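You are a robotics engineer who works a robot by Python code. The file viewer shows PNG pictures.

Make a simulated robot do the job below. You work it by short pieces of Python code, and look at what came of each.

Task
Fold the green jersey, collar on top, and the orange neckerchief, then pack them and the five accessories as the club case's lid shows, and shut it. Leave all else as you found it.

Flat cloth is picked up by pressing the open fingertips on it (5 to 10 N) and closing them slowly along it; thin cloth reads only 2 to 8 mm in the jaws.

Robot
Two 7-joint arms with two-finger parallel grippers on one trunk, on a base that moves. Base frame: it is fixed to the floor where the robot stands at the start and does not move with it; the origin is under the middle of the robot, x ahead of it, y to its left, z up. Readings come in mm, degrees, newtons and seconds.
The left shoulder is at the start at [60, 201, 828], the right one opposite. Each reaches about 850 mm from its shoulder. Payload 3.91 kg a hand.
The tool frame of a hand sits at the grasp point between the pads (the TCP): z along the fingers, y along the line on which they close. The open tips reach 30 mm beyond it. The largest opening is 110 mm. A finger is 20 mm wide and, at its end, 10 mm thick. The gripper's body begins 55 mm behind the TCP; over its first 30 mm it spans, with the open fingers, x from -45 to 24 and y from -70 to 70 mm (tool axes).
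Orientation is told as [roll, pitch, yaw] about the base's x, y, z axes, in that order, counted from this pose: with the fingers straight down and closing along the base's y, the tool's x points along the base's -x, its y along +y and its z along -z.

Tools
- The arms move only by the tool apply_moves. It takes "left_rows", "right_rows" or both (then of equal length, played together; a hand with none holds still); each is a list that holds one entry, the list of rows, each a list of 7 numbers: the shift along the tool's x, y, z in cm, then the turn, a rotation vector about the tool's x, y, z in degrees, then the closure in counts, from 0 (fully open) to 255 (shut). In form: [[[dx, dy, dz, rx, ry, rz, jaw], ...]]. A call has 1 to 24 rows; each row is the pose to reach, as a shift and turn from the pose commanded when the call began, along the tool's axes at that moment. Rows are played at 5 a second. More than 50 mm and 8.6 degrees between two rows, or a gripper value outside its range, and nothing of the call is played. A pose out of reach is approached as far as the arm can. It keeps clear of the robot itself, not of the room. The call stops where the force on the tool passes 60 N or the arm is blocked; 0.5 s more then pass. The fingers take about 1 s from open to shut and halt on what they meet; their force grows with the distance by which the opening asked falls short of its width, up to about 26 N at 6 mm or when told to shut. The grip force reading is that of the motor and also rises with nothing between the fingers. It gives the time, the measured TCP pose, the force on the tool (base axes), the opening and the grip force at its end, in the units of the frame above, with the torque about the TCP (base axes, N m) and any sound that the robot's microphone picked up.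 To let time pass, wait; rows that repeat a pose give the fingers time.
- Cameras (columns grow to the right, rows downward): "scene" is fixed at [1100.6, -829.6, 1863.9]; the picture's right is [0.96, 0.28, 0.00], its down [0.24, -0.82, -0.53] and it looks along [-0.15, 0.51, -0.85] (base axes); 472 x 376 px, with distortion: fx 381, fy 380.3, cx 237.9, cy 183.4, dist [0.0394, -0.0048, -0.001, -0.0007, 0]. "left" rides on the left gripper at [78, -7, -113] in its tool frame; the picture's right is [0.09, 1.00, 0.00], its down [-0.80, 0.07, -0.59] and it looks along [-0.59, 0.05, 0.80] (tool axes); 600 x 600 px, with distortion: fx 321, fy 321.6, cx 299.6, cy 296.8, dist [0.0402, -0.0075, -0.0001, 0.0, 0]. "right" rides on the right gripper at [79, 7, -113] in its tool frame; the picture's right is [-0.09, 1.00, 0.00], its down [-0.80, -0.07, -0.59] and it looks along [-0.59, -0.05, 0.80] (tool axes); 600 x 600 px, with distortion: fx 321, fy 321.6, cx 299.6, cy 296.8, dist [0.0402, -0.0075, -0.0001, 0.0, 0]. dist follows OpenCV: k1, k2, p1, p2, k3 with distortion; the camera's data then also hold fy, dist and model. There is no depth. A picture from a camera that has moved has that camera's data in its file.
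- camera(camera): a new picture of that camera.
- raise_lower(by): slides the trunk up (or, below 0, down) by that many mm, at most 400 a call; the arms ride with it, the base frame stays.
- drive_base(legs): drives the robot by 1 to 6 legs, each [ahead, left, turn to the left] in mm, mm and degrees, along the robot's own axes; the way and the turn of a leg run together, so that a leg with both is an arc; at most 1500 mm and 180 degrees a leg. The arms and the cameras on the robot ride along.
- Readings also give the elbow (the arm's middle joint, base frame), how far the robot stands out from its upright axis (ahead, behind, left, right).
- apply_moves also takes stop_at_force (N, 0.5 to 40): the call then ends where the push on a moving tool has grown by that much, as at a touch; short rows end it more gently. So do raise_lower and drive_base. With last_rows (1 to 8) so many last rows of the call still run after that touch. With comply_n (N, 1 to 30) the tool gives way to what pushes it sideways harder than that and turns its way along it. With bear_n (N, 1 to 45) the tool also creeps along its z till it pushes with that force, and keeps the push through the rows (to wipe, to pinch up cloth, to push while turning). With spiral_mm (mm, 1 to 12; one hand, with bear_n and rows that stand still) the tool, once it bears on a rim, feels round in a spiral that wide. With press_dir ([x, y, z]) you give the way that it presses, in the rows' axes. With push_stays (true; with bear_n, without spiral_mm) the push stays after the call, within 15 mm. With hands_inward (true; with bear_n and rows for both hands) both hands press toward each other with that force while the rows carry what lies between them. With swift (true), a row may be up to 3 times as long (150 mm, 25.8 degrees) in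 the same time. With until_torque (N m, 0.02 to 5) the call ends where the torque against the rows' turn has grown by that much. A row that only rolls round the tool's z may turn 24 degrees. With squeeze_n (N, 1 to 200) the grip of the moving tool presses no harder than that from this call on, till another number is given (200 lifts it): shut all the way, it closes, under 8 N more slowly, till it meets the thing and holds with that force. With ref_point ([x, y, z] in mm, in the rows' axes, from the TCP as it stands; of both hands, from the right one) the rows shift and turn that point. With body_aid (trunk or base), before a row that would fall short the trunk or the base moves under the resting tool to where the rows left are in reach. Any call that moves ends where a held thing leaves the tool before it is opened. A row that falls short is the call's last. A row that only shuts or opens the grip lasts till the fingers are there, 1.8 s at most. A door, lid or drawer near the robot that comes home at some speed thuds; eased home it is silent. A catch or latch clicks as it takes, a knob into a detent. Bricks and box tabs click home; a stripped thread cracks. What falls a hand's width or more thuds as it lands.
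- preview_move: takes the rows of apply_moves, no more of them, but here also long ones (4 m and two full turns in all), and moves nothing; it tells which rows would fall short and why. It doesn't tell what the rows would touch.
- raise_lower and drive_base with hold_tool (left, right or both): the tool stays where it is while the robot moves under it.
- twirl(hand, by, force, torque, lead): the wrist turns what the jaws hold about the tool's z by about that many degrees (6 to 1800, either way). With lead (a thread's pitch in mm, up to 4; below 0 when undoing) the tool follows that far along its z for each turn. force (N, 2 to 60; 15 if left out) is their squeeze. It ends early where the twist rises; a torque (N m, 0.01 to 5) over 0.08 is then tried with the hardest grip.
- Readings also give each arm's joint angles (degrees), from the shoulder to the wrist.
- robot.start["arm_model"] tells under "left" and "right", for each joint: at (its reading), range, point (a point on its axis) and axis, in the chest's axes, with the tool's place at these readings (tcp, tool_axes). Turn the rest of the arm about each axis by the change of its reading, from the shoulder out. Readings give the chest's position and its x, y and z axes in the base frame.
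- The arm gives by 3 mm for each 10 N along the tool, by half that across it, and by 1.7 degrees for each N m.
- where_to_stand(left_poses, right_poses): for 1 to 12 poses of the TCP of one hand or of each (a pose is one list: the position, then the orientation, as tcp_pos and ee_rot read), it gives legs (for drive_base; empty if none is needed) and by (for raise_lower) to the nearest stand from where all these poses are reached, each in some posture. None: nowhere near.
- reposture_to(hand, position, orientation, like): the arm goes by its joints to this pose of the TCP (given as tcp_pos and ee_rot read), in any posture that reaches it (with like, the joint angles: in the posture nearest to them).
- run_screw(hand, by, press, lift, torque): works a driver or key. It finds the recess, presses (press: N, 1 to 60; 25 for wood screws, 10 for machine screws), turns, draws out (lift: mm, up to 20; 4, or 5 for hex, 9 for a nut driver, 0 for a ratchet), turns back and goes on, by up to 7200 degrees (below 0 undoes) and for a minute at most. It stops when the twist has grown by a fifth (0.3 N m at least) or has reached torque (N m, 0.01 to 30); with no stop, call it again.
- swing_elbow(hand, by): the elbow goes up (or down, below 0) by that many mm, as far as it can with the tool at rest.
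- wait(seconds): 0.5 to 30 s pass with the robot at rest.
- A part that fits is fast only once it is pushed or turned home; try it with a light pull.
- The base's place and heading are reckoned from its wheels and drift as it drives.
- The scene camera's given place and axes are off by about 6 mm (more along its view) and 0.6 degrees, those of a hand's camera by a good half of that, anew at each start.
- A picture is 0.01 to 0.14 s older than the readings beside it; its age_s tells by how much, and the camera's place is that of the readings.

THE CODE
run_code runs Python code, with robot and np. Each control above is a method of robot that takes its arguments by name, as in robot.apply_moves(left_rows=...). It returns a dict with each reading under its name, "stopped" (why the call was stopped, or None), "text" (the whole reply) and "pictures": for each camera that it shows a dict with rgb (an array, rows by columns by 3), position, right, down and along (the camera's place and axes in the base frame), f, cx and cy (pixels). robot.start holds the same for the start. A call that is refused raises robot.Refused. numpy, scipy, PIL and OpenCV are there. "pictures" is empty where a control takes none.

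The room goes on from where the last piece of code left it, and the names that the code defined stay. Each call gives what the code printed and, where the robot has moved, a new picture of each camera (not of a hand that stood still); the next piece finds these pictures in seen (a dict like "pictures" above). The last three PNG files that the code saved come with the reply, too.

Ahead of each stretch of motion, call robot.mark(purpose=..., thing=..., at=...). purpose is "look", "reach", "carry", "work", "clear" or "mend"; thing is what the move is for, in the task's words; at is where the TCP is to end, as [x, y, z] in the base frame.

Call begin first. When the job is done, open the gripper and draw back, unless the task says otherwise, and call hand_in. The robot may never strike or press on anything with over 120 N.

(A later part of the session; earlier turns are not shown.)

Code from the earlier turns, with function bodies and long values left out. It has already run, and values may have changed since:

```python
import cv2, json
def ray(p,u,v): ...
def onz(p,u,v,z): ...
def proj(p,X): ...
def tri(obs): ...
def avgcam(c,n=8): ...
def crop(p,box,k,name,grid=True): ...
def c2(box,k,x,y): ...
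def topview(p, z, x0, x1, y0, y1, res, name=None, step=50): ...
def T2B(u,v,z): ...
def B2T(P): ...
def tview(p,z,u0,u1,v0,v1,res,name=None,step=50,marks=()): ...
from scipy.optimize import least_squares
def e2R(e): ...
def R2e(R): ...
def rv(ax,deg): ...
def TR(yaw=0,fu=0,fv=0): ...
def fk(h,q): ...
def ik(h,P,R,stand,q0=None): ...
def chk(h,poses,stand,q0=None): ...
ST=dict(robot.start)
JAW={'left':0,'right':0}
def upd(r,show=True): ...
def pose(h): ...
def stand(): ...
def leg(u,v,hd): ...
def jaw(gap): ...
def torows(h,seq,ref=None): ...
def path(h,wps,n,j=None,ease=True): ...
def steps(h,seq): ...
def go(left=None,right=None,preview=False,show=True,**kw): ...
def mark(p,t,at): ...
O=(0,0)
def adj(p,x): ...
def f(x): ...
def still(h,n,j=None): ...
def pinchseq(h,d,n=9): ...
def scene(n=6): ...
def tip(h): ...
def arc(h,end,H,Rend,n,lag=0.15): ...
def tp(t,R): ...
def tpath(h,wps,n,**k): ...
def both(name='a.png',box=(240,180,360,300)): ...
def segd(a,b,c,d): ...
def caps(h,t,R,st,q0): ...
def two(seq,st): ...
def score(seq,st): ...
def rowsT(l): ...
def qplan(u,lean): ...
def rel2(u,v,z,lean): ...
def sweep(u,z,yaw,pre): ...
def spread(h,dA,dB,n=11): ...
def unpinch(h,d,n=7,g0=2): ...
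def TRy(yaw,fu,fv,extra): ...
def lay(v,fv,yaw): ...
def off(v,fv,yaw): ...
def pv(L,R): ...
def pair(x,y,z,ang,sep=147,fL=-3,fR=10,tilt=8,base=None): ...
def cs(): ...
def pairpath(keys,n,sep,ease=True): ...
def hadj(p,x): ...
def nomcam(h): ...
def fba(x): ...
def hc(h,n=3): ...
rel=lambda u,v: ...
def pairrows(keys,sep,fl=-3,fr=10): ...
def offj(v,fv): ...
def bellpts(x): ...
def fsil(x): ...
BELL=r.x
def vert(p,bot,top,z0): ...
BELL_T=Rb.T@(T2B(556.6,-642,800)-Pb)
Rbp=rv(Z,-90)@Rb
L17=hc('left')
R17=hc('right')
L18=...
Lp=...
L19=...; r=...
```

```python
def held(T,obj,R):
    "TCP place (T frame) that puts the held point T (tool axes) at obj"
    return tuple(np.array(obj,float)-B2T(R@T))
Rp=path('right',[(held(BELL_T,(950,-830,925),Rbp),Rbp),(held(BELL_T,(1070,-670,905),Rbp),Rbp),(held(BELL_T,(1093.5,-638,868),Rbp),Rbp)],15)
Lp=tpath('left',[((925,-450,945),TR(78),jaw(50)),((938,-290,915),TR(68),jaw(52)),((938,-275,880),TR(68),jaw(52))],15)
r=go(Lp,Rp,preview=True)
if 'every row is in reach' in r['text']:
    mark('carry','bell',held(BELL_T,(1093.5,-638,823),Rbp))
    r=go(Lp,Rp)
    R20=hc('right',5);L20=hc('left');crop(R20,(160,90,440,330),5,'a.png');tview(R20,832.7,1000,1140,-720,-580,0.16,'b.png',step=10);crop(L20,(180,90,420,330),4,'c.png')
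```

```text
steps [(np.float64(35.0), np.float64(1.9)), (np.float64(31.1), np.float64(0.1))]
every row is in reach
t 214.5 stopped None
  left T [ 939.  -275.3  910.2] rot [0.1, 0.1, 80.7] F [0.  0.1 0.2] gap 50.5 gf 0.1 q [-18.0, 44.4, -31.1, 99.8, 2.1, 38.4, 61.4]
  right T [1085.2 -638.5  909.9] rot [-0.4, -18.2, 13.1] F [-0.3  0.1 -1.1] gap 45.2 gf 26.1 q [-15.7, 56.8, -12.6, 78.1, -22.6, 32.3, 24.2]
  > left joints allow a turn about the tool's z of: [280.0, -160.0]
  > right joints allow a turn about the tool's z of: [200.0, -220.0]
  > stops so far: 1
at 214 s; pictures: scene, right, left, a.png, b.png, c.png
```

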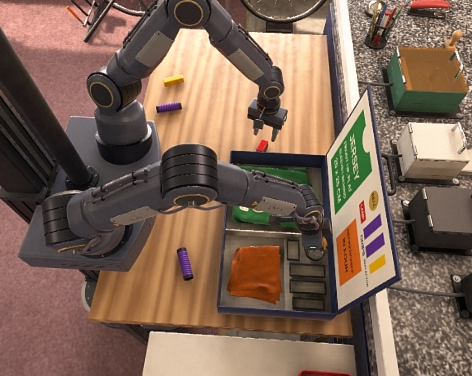

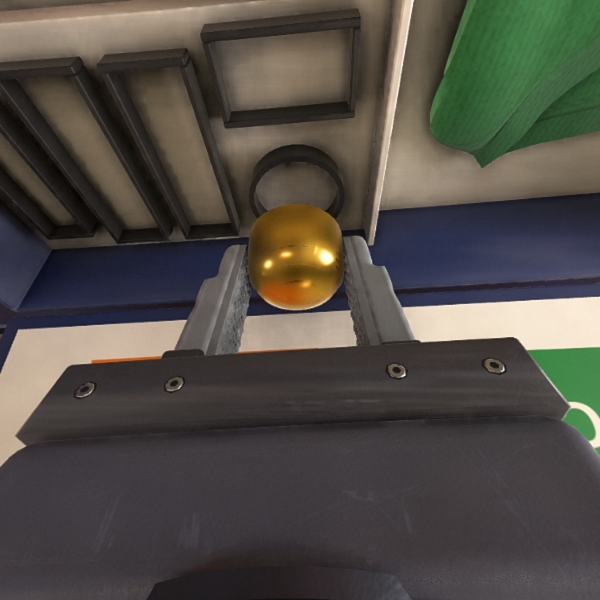

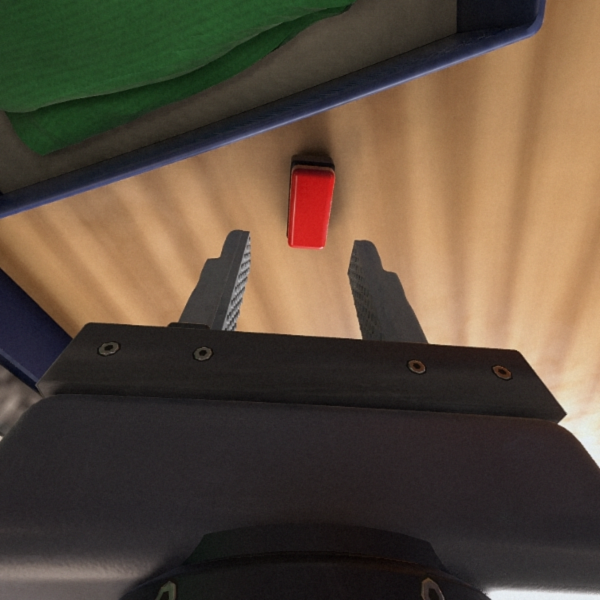

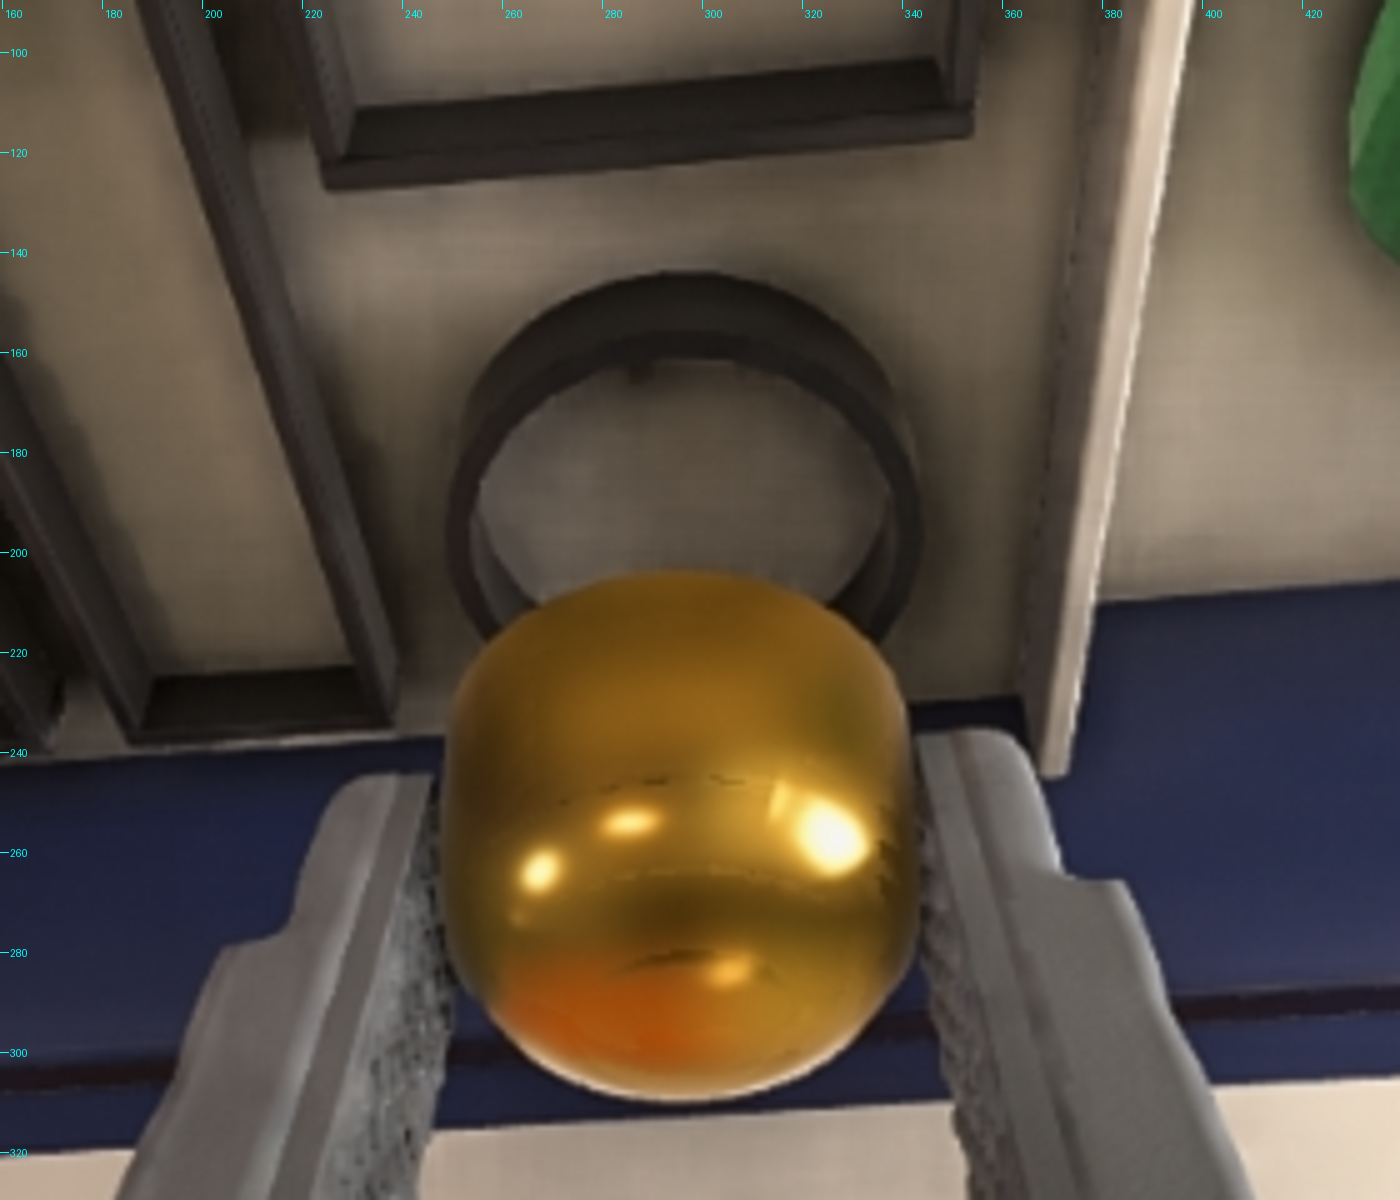

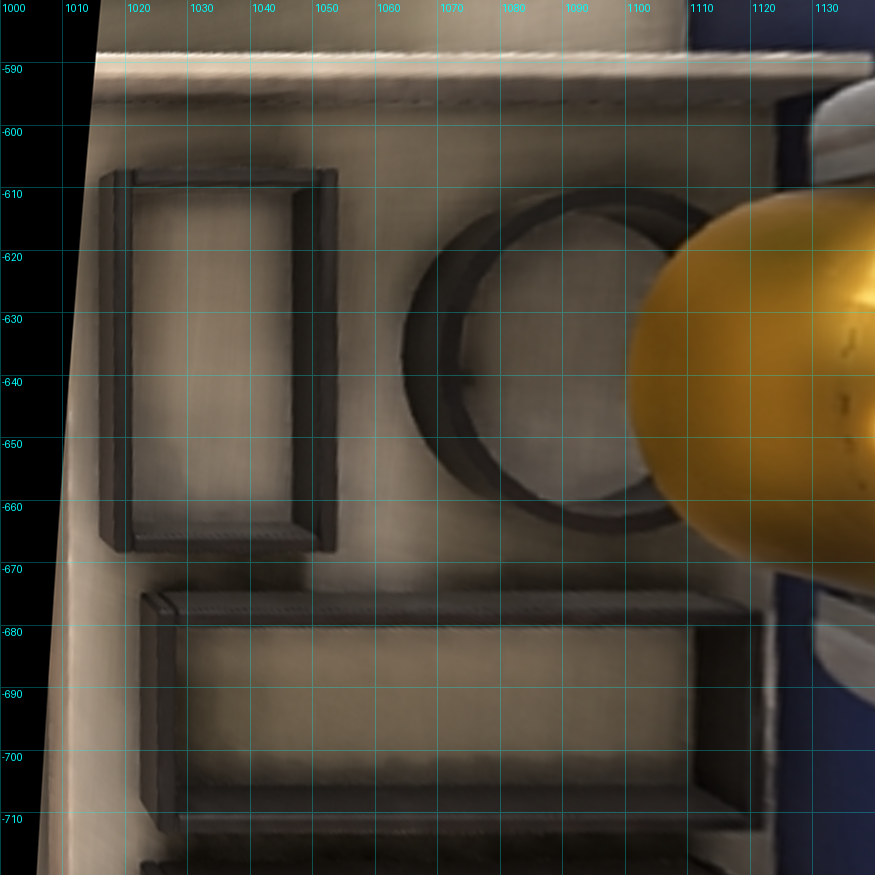

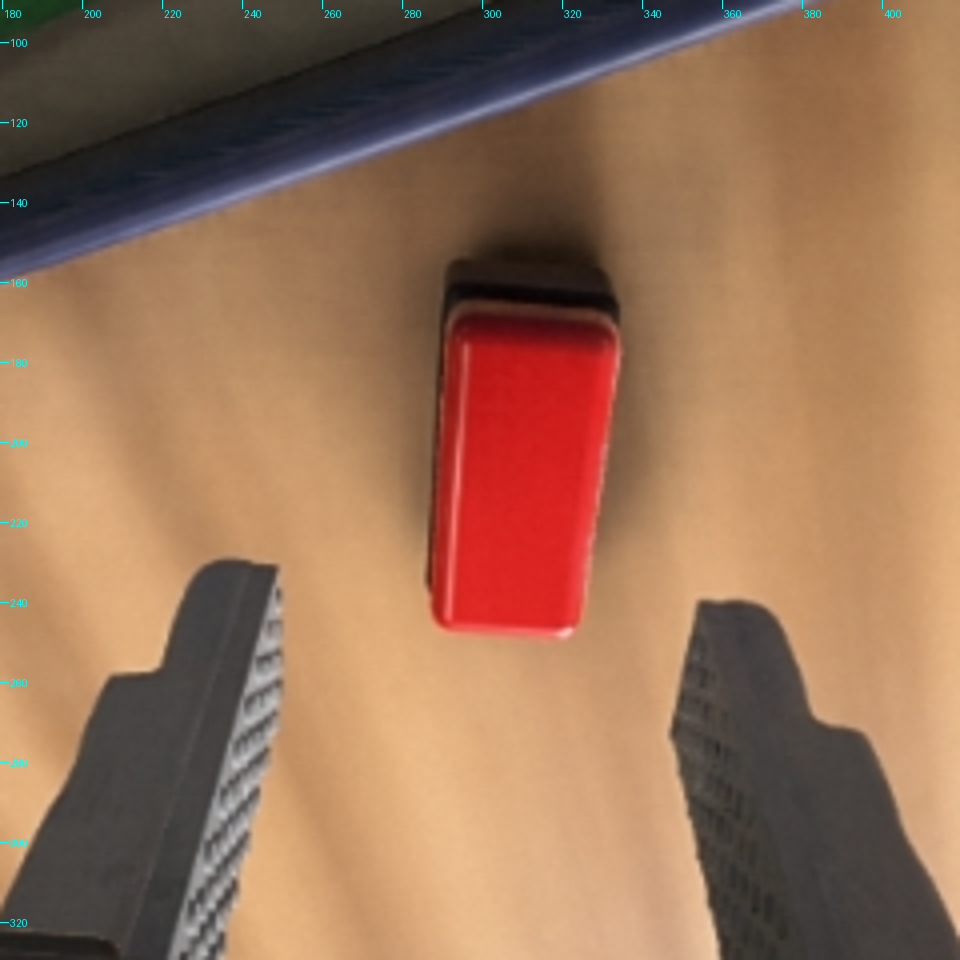

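```python
F=(160,90)
sil2=np.array([c2(F,5,*q) for q in [(690,570),(600,581),(530,612),(470,675),(445,750),(441,880),(462,975),(520,1050),(600,1090),(680,1103),(770,1085),(850,1035),(905,955),(921,870),(914,730),(888,660),(835,610),(765,578)]])
def f2(x):
    H=cv2.convexHull(proj(R20,bellpts([x[0],x[1],*BELL[2:]])+[0,0,x[2]]).astype(np.float32))
    return np.array([cv2.pointPolygonTest(H,(float(a),float(b)),True) for a,b in sil2])
r=least_squares(lambda d:f2(np.array([1093.5,-638,68])+d),[.1,.1,.1],diff_step=None,x_scale=1,jac=lambda d:np.stack([(f2(np.array([1093.5,-638,68])+d+e*.3)-f2(np.array([1093.5,-638,68])+d-e*.3))/.6 for e in np.eye(3)],1));print('bell',np.array([1093.5,-638,868])+r.x,r.fun)
P,R=pose('right');print('bell by grasp',B2T(P+R@BELL_T))
print('near bottom edge',B2T(onz(R20,*c2(F,5,690,570),868)))
inner=[(690,358),(590,374),(520,420),(478,490),(470,540),(790,378),(860,435),(895,510),(893,570)]
Q=np.array([B2T(onz(R20,*c2(F,5,*q),832.7))[:2] for q in inner]);r=least_squares(lambda x:np.linalg.norm(Q-x[:2],axis=1)-x[2],[1098,-638,25]);print('ring',r.x,r.fun)
print('rim height',vert(R20,c2(F,5,690,270),c2(F,5,690,331),822.2))
Hh=(180,90)
for z in(822,826,830): 
    Q=np.array([B2T(onz(L20,*c2(Hh,4,*q),z))[:2] for q in[(450,318),(621,326),(581,640),(431,631)]]);print(z,Q.mean(0),np.linalg.norm(Q[1]-Q[0]),np.linalg.norm(Q[3]-Q[0]),np.degrees(np.arctan2(*((Q[2]+Q[3]-Q[0]-Q[1])[::-1]))))
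print('lamp base near',B2T(onz(L20,*c2(Hh,4,452,259),800)),B2T(onz(L20,*c2(Hh,4,606,267),800)))
print(vert(L20,c2(Hh,4,528,262),c2(Hh,4,535,332),800))
```

```text
bell [1094.9 -638.5  868.1] [-0.  -0.   0.1  0.6 -0.4  1.   0.8 -0.7 -0.8 -1.2 -0.4  0.7  1.7  1.4 -0.9 -0.7 -0.6 -0.7]
bell by grasp [1093.9 -638.6  868. ]
near bottom edge [1072.4 -635.7  868. ]
ring [1098.1 -637.7   24.9] [-0.2  0.1  0.1 -0.1 -0.   0.1 -0.1 -0.   0.1]
rim height (array([1070. , -634.6,  822.2]), np.float64(833.45), np.float64(0.46668915287433904))
822 [ 934.2 -272. ] 25.794847757008366 52.37878474544156 69.1672844339739
826 [ 933.8 -273.6] 25.28316160618381 51.33975947172242 69.16728443397386
830 [ 933.5 -275.1] 24.77147545535925 50.30073419800329 69.16728443397383
lamp base near [ 936. -304.  800.] [ 912.4 -295.6  800. ]
(array([ 924.3, -300. ,  800. ]), np.float64(839.25), np.float64(0.5777481247132852))
at 214 s; pictures: none, as the robot has not moved
```

```python
P,R=pose('right');c0=B2T(P);dz=868-c0[2]
tgt=c0+[3.4,0.8,0]
Rp=path('right',[((tgt[0],tgt[1],c0[2]-14),Rbp),((tgt[0],tgt[1],c0[2]-30),Rbp)],7)
Lp=tpath('left',[((934,-274.5,850),TR(69.2),jaw(44)),((933.6,-274.5,812.5),TR(69.2),jaw(44))],7)
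go(Lp,Rp,show=False)
P,R=pose('right');print(B2T(P)-tgt)
r=go(right=[(T2B(tgt[0],tgt[1],c0[2]-30-d),Rbp,255) for d in(4,8,11,13,15,16.5)],stop_at_force=4)
P,R=pose('right');print('bell bottom',B2T(P+R@BELL_T));both(box=(180,120,420,360))
```

```text
[ -0.6   0.5 -30.6]
t 217.3 stopped stopped in row 3 (right hand): the force on the tool changed by as much as was asked; the commanded pose now lies on the row's line, as far along as the tool got
  left T [ 933.  -274.3  842.5] rot [-0.3, -0.1, 81.7] F [ 0.1 -0.   0.3] gap 44.5 gf 0.0 q [-12.8, 52.6, -28.2, 100.4, 4.5, 28.4, 60.3]
  right T [1088.6 -638.   875.6] rot [-0.2, -17.9, 13.0] F [-0.2  0.3 -0.8] gap 45.2 gf 25.9 q [-14.3, 61.1, -12.7, 76.5, -22.5, 29.5, 24.3]
  > right joints allow a turn about the tool's z of: [200.0, -220.0]
  > stops so far: 1
  > stopped in row 3 (right hand): the force on the tool changed by as much as was asked; the commanded pose now lies on the row's line, as far along as the tool got
bell bottom [1097.1 -638.1  833.7]
at 217 s; pictures: scene, right, left, a.png
```

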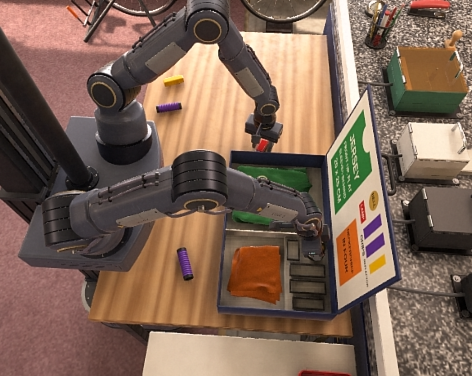

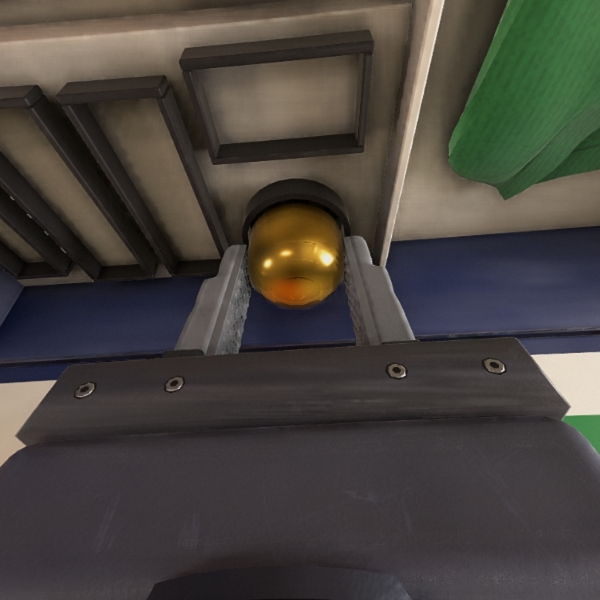

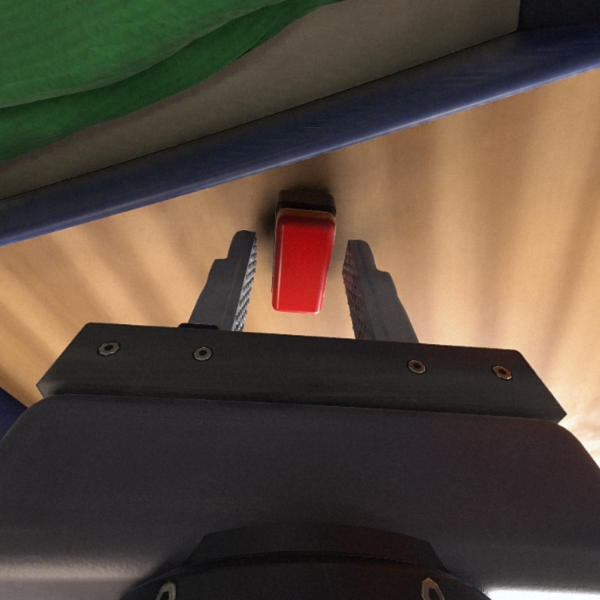

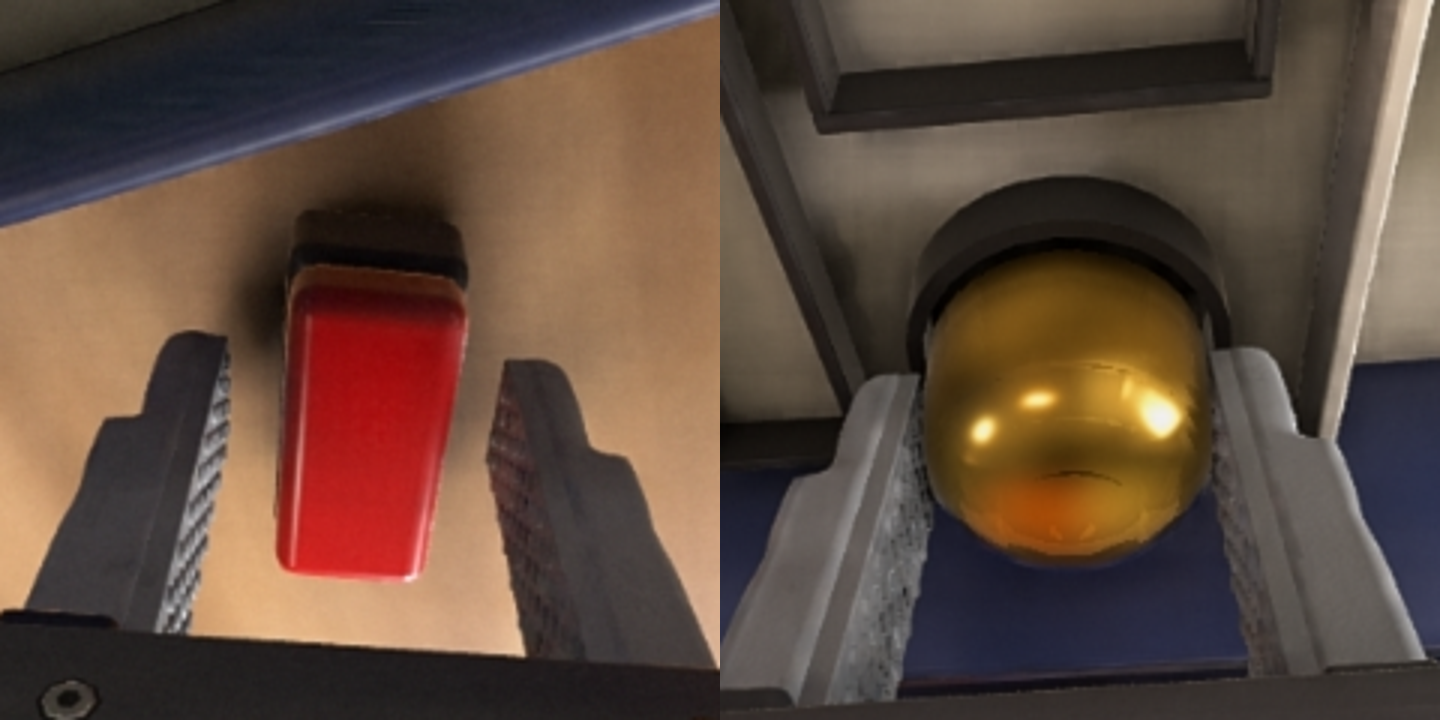

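```python
import inspect
print(pose('right')); print(pose('left'))
pr = hc('right'); pl = hc('left')
from PIL import Image
Image.fromarray(pr['rgb']).resize((1200,1200), Image.LANCZOS).save('r.png')
Image.fromarray(pl['rgb']).resize((1200,1200), Image.LANCZOS).save('l.png')
```

```text
(array([1201.6, -385.2,  875.6]), array([[-0.9, -0.2,  0.3],
       [-0.2,  1. ,  0.1],
       [-0.3, -0. , -1. ]]))
(array([970.4, -64.2, 842.5]), array([[-0.1, -1. ,  0. ],
       [-1. ,  0.1,  0. ],
       [-0. , -0. , -1. ]]))
at 217 s; pictures: r.png, l.png
```

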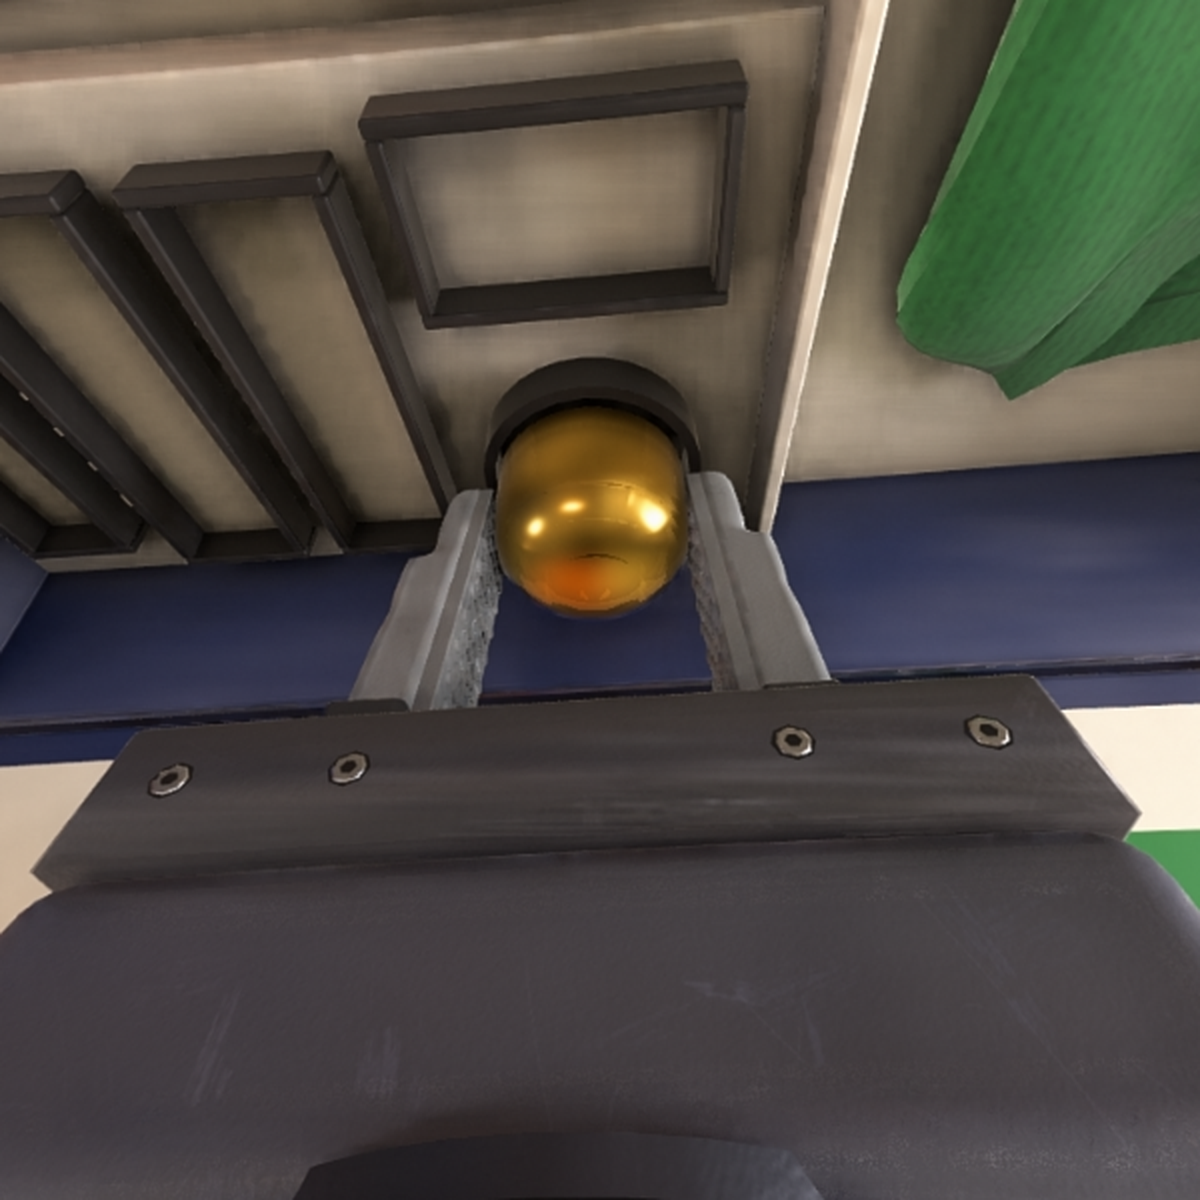

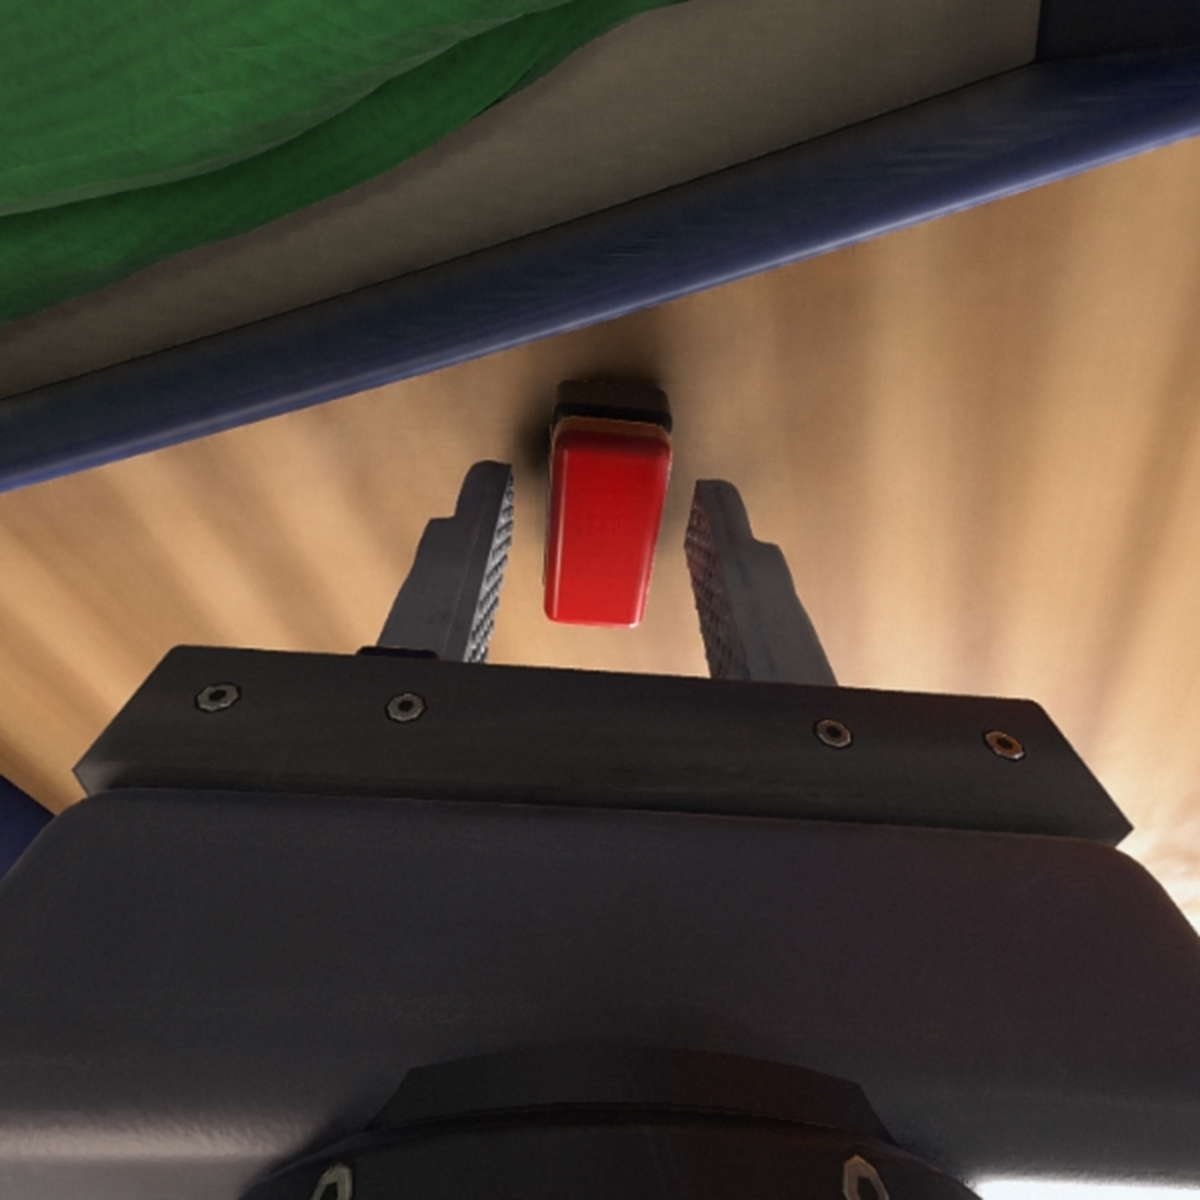

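```python
pr = hc('right',5)
def gam(p,g=0.55):
    q=dict(p); q['rgb']=(255*(p['rgb']/255.)**g).astype(np.uint8); return q
crop(gam(pr),(230,165,365,320),8,'r.png')
print(ST['right_force'] if 'right_force' in ST else ST.keys())
P,R=pose('right'); print(B2T(P+R@BELL_T))
```

```text
[-0.3, 0.2, -0.8]
[1097.1 -638.1  833.7]
at 217 s; pictures: r.png
```

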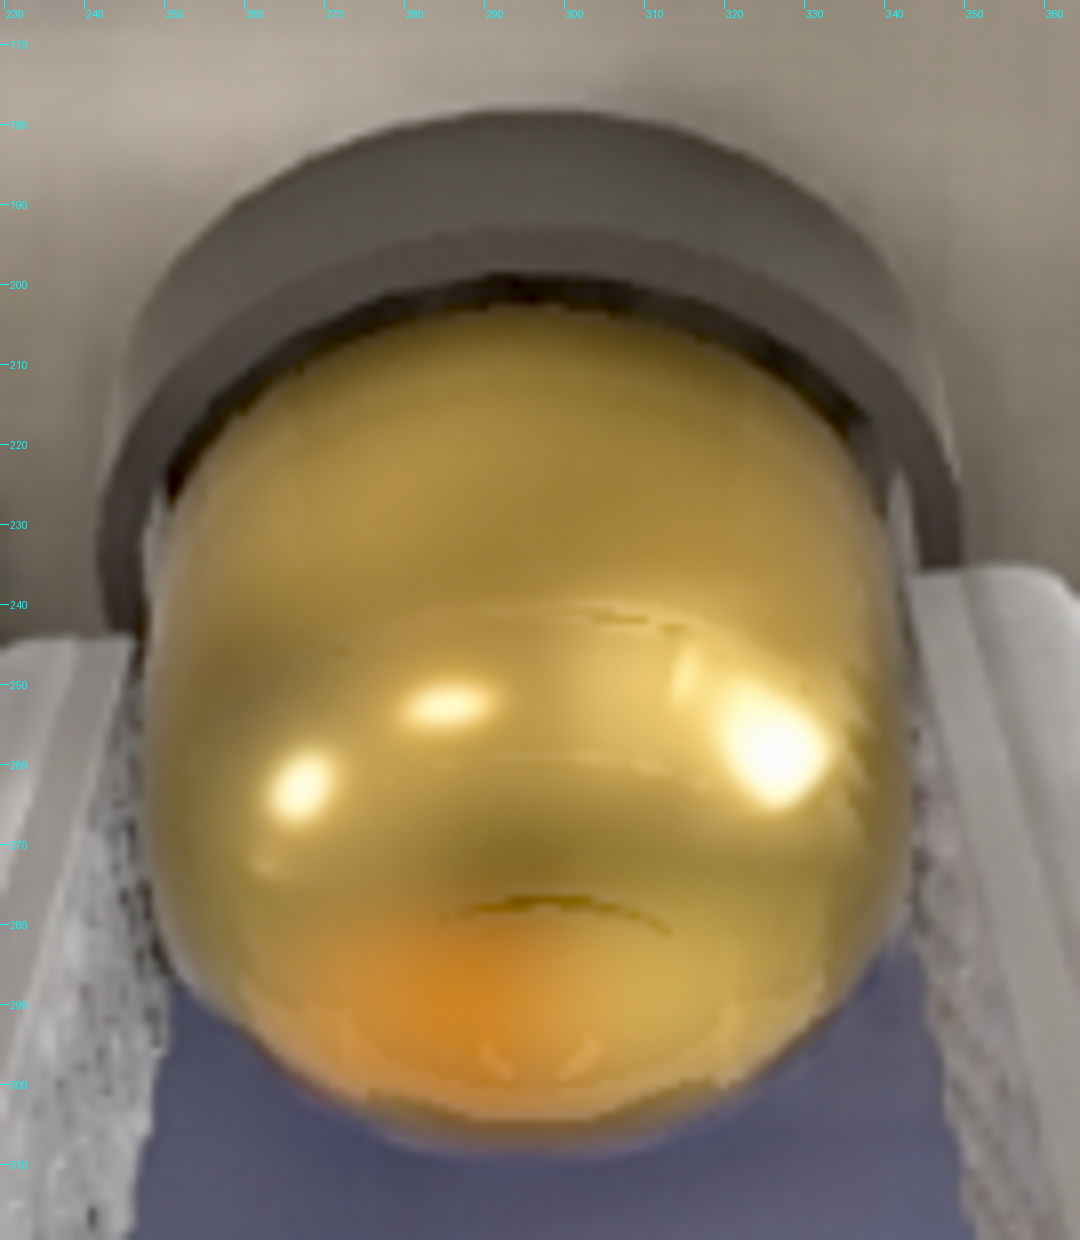

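```python
def T_on(p,x,y,z): return B2T(onz(p,x,y,z))
box=(230,165,365,320);k=8
def c(x,y): return (box[0]+x/k-.5, box[1]+y/k-.5)
def fit(pts):
    pts=np.array(pts)[:,:2];A=np.c_[2*pts,np.ones(len(pts))];b=(pts**2).sum(1);s=np.linalg.lstsq(A,b,rcond=None)[0];return s[:2],2*np.sqrt(s[2]+s[0]**2+s[1]**2)
inner=[(145,540),(165,465),(230,385),(330,318),(430,282),(530,272),(630,282),(730,320),(830,385),(895,470),(918,550)]
outer=[(97,570),(110,480),(180,370),(290,290),(420,240),(530,226),(650,237),(780,290),(880,365),(945,470),(963,550)]
bell=[(170,505),(230,420),(310,362),(420,320),(530,306),(640,318),(740,355),(830,425)]
for nm,l in (('inner',inner),('outer',outer),('bell',bell)):
    for z in (831,833,835):
        pts=[T_on(pr,*c(*q),z) for q in l]; print(nm,z,fit(pts), min(p[0] for p in pts))
print('cam',B2T(pr['position']))
print(T_on(pr,*c(530,108),822))
```

```text
inner 831 (array([1100.2, -637.9]), np.float64(50.44972136764619)) 1074.817546850282
inner 833 (array([1098.2, -637.8]), np.float64(49.634521075398766)) 1073.2949726340048
inner 835 (array([1096.3, -637.6]), np.float64(48.819320783099876)) 1071.7723984177273
outer 831 (array([1100. , -637.8]), np.float64(56.146272350112994)) 1071.7172908066511
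outer 833 (array([1098. , -637.7]), np.float64(55.23902338242571)) 1070.2448125981273
outer 835 (array([1096.1, -637.5]), np.float64(54.3317744148363)) 1068.7723343896032
bell 831 (array([1101.3, -638.2]), np.float64(48.40390436710629)) 1077.181222176935
bell 833 (array([1099.4, -638.1]), np.float64(47.62176175250252)) 1075.620454116077
bell 835 (array([1097.4, -637.9]), np.float64(46.83961913761657)) 1074.0596860552191
cam [ 980.6 -630.4  954.8]
[1070.3 -635.2  822. ]
at 217 s; pictures: none, as the robot has not moved
```

```python
mark('carry','bell',held(BELL_T,(1095.7,-637.8,822.3),Rbp))
j=JAW['right']
seq=[(T2B(*held(BELL_T,(1095.7,-637.8,z),Rbp)),Rbp,j) for z in (834.2,832,829,826,823.8,822.3)]
r=go(right=seq,stop_at_force=5)
P,R=pose('right'); print(B2T(P+R@BELL_T))
pr = hc('right',3)
crop(gam(pr),(230,165,365,320),6,'r.png')
```

```text
t 219.1 stopped stopped in row 6 (right hand): the force on the tool changed by as much as was asked; the commanded pose now lies on the row's line, as far along as the tool got
  left T [ 933.1 -274.4  842.5] rot [-0.3, -0.1, 81.7] F [0.  0.1 0.4] gap 44.5 gf 0.0 q [-12.8, 52.6, -28.2, 100.4, 4.5, 28.3, 60.3]
  right T [1087.4 -637.5  867.5] rot [-0.2, -17.9, 13.0] F [-0.2 -0.2 -0.7] gap 45.2 gf 25.8 q [-14.2, 62.0, -13.0, 76.7, -22.6, 28.4, 24.7]
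  > right joints allow a turn about the tool's z of: [200.0, -220.0]
  > stops so far: 1
  > stopped in row 6 (right hand): the force on the tool changed by as much as was asked; the commanded pose now lies on the row's line, as far along as the tool got
[1095.9 -637.5  825.6]
at 219 s; pictures: scene, right, r.png
```

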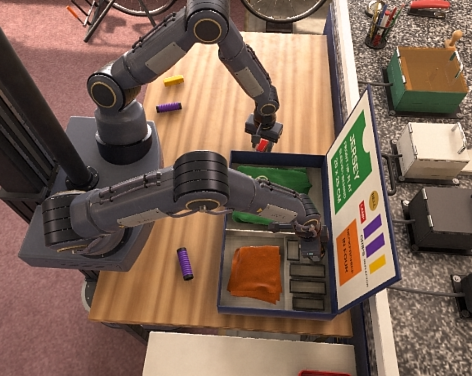

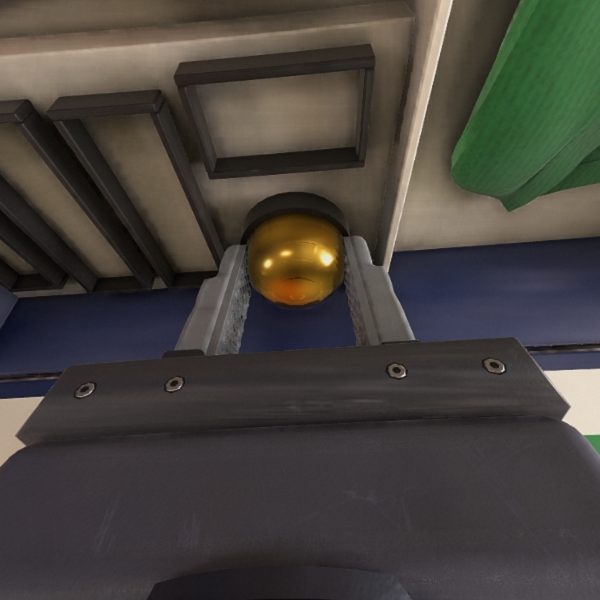

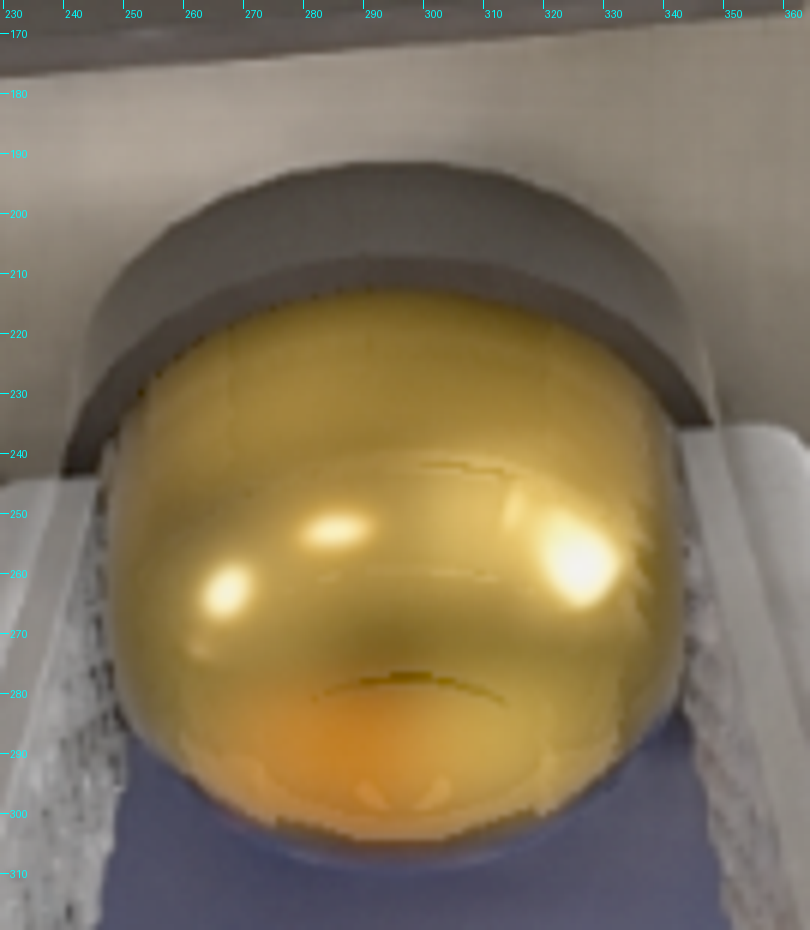

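```python
ps=scene()
crop(ps,(215,225,345,325),9,'a.png')
crop(ps,(320,85,410,320),5,'b.png',grid=False)
im=tview(ps,808,820,1140,-830,-560,0.3,'c.png',20)
```

```text
at 219 s; pictures: a.png, b.png, c.png
```

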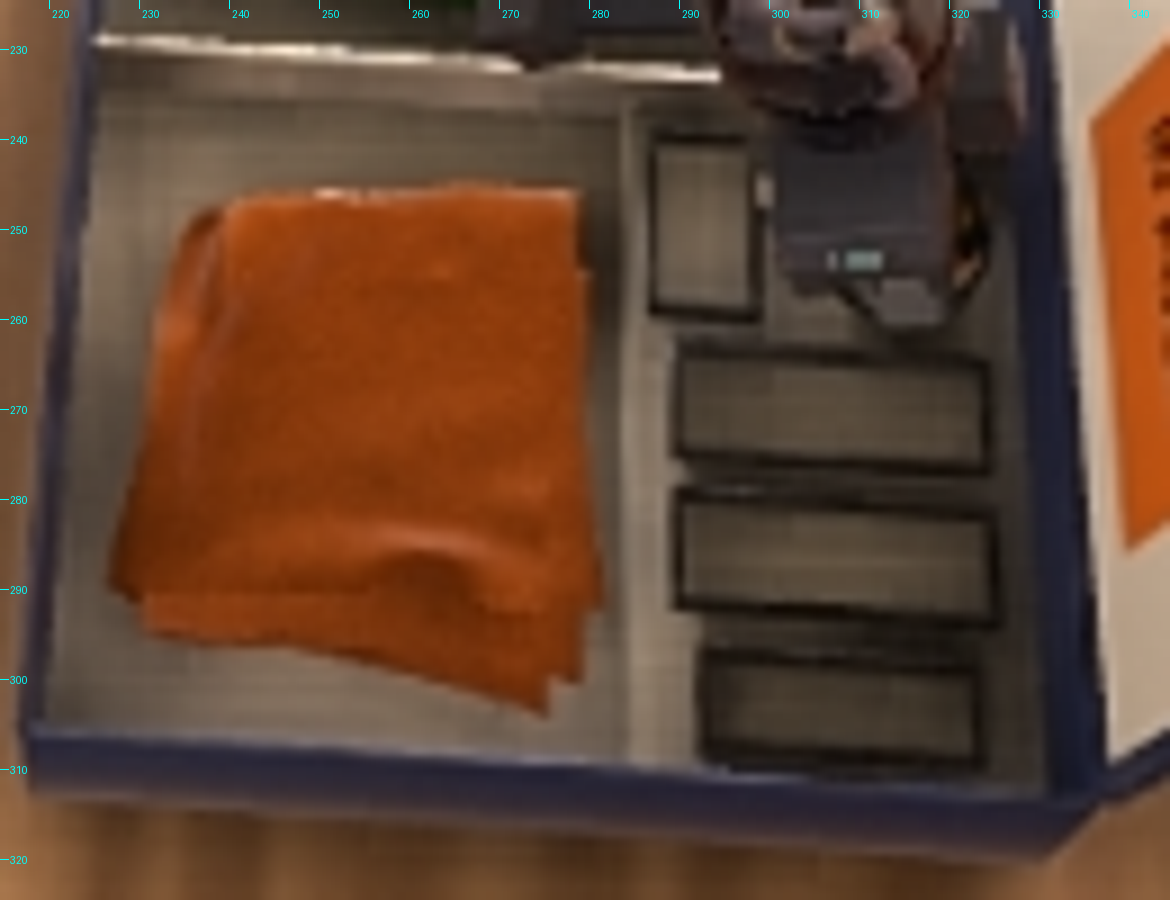

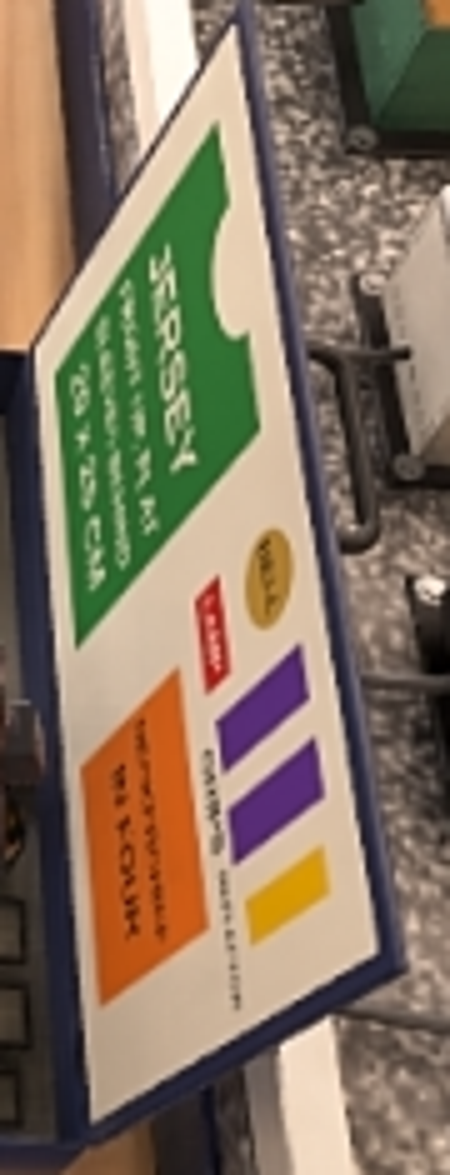

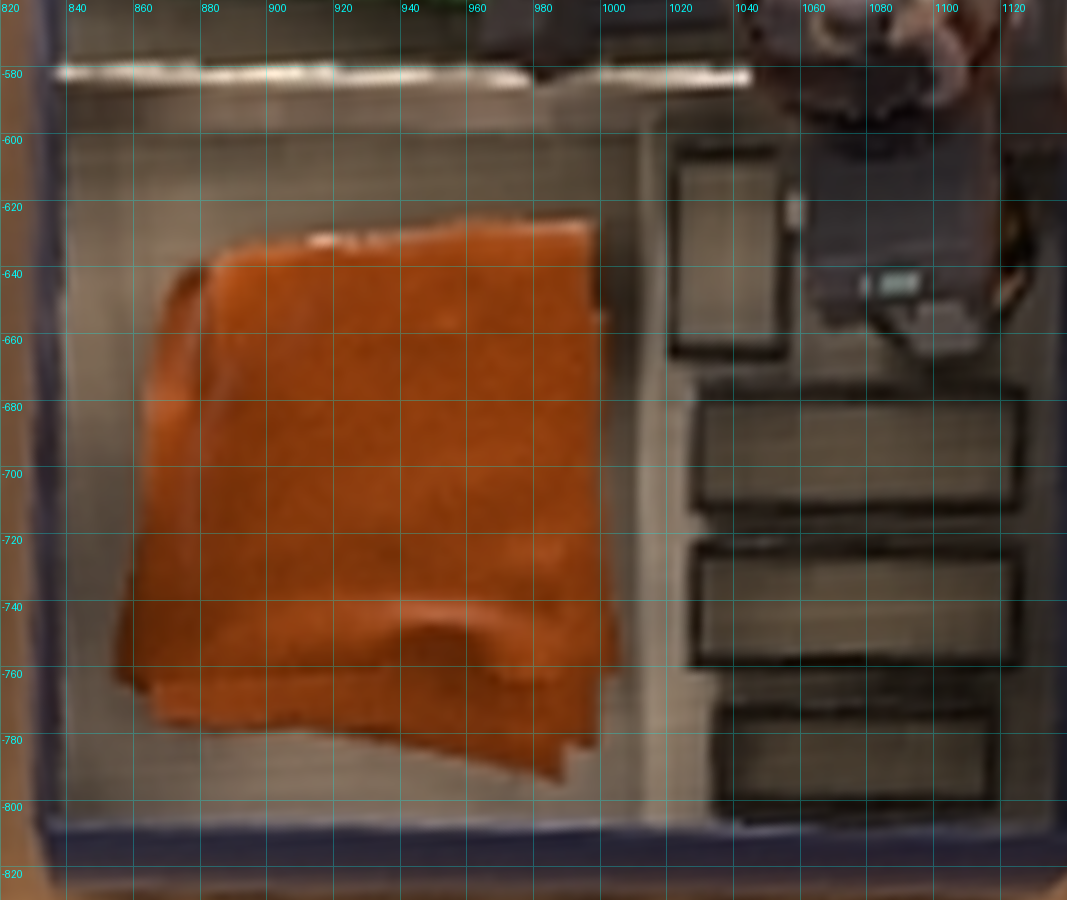

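```python
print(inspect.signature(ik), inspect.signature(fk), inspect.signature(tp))
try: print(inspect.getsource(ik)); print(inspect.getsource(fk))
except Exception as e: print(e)
def wts(L=None,R=None):
    a={}
    f=lambda l:[[float(x) for x in list(T2B(*tp(t,Rr)))+list(R2e(Rr))] for t,Rr in l]
    if L:a['left_poses']=f(L)
    if R:a['right_poses']=f(R)
    r=robot.where_to_stand(**a); return r['text'][:200]
for nm,L,R in [('g1 L',[((592,-103,812),TR(12))],None),('g1 L 192',[((592,-103,812),TR(192))],None),('refl L',[((590,35,812),TR(22))],None),
               ('g2 R',None,[((727,-697,812),TR(-72))]),('g2 L',[((727,-697,812),TR(-72))],None),('lamp L',[((1031.7,-638.3,835),TR(90)),((1031.7,-638.3,905),TR(90))],None),
               ('slot1 L',[((1069,-695,835),TR(0,15))],None),('slot3 L',[((1069,-785,835),TR(0,30))],None),('slot2 R',None,[((1069,-741,835),TR(0))])]:
    print(nm,wts(L,R))
tview(ps,813,660,800,-770,-630,0.2,'a.png',20)
tview(ps,813,520,670,-160,90,0.25,'b.png',20)
```

```text
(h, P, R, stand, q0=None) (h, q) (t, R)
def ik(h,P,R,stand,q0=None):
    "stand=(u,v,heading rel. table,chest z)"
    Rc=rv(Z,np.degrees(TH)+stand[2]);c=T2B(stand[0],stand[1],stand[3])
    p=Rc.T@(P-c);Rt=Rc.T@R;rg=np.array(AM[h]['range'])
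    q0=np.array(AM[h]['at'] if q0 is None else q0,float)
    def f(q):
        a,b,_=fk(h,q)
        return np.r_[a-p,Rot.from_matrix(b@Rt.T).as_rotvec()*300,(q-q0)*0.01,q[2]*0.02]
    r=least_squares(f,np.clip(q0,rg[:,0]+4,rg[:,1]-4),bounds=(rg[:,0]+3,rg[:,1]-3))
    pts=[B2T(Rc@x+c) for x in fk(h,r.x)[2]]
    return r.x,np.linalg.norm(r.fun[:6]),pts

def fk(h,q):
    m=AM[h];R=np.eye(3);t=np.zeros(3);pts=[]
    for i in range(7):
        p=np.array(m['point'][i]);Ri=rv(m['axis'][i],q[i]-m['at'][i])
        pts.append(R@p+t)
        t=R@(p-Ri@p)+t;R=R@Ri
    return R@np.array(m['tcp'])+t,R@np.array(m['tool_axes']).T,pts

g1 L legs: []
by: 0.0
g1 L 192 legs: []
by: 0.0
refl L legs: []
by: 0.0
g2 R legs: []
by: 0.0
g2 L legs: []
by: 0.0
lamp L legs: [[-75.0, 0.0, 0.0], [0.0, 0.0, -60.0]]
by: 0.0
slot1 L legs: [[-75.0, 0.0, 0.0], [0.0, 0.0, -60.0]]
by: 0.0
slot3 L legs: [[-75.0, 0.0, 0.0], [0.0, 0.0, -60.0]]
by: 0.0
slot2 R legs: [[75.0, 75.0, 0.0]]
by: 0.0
at 219 s; pictures: scene, a.png, b.png
```

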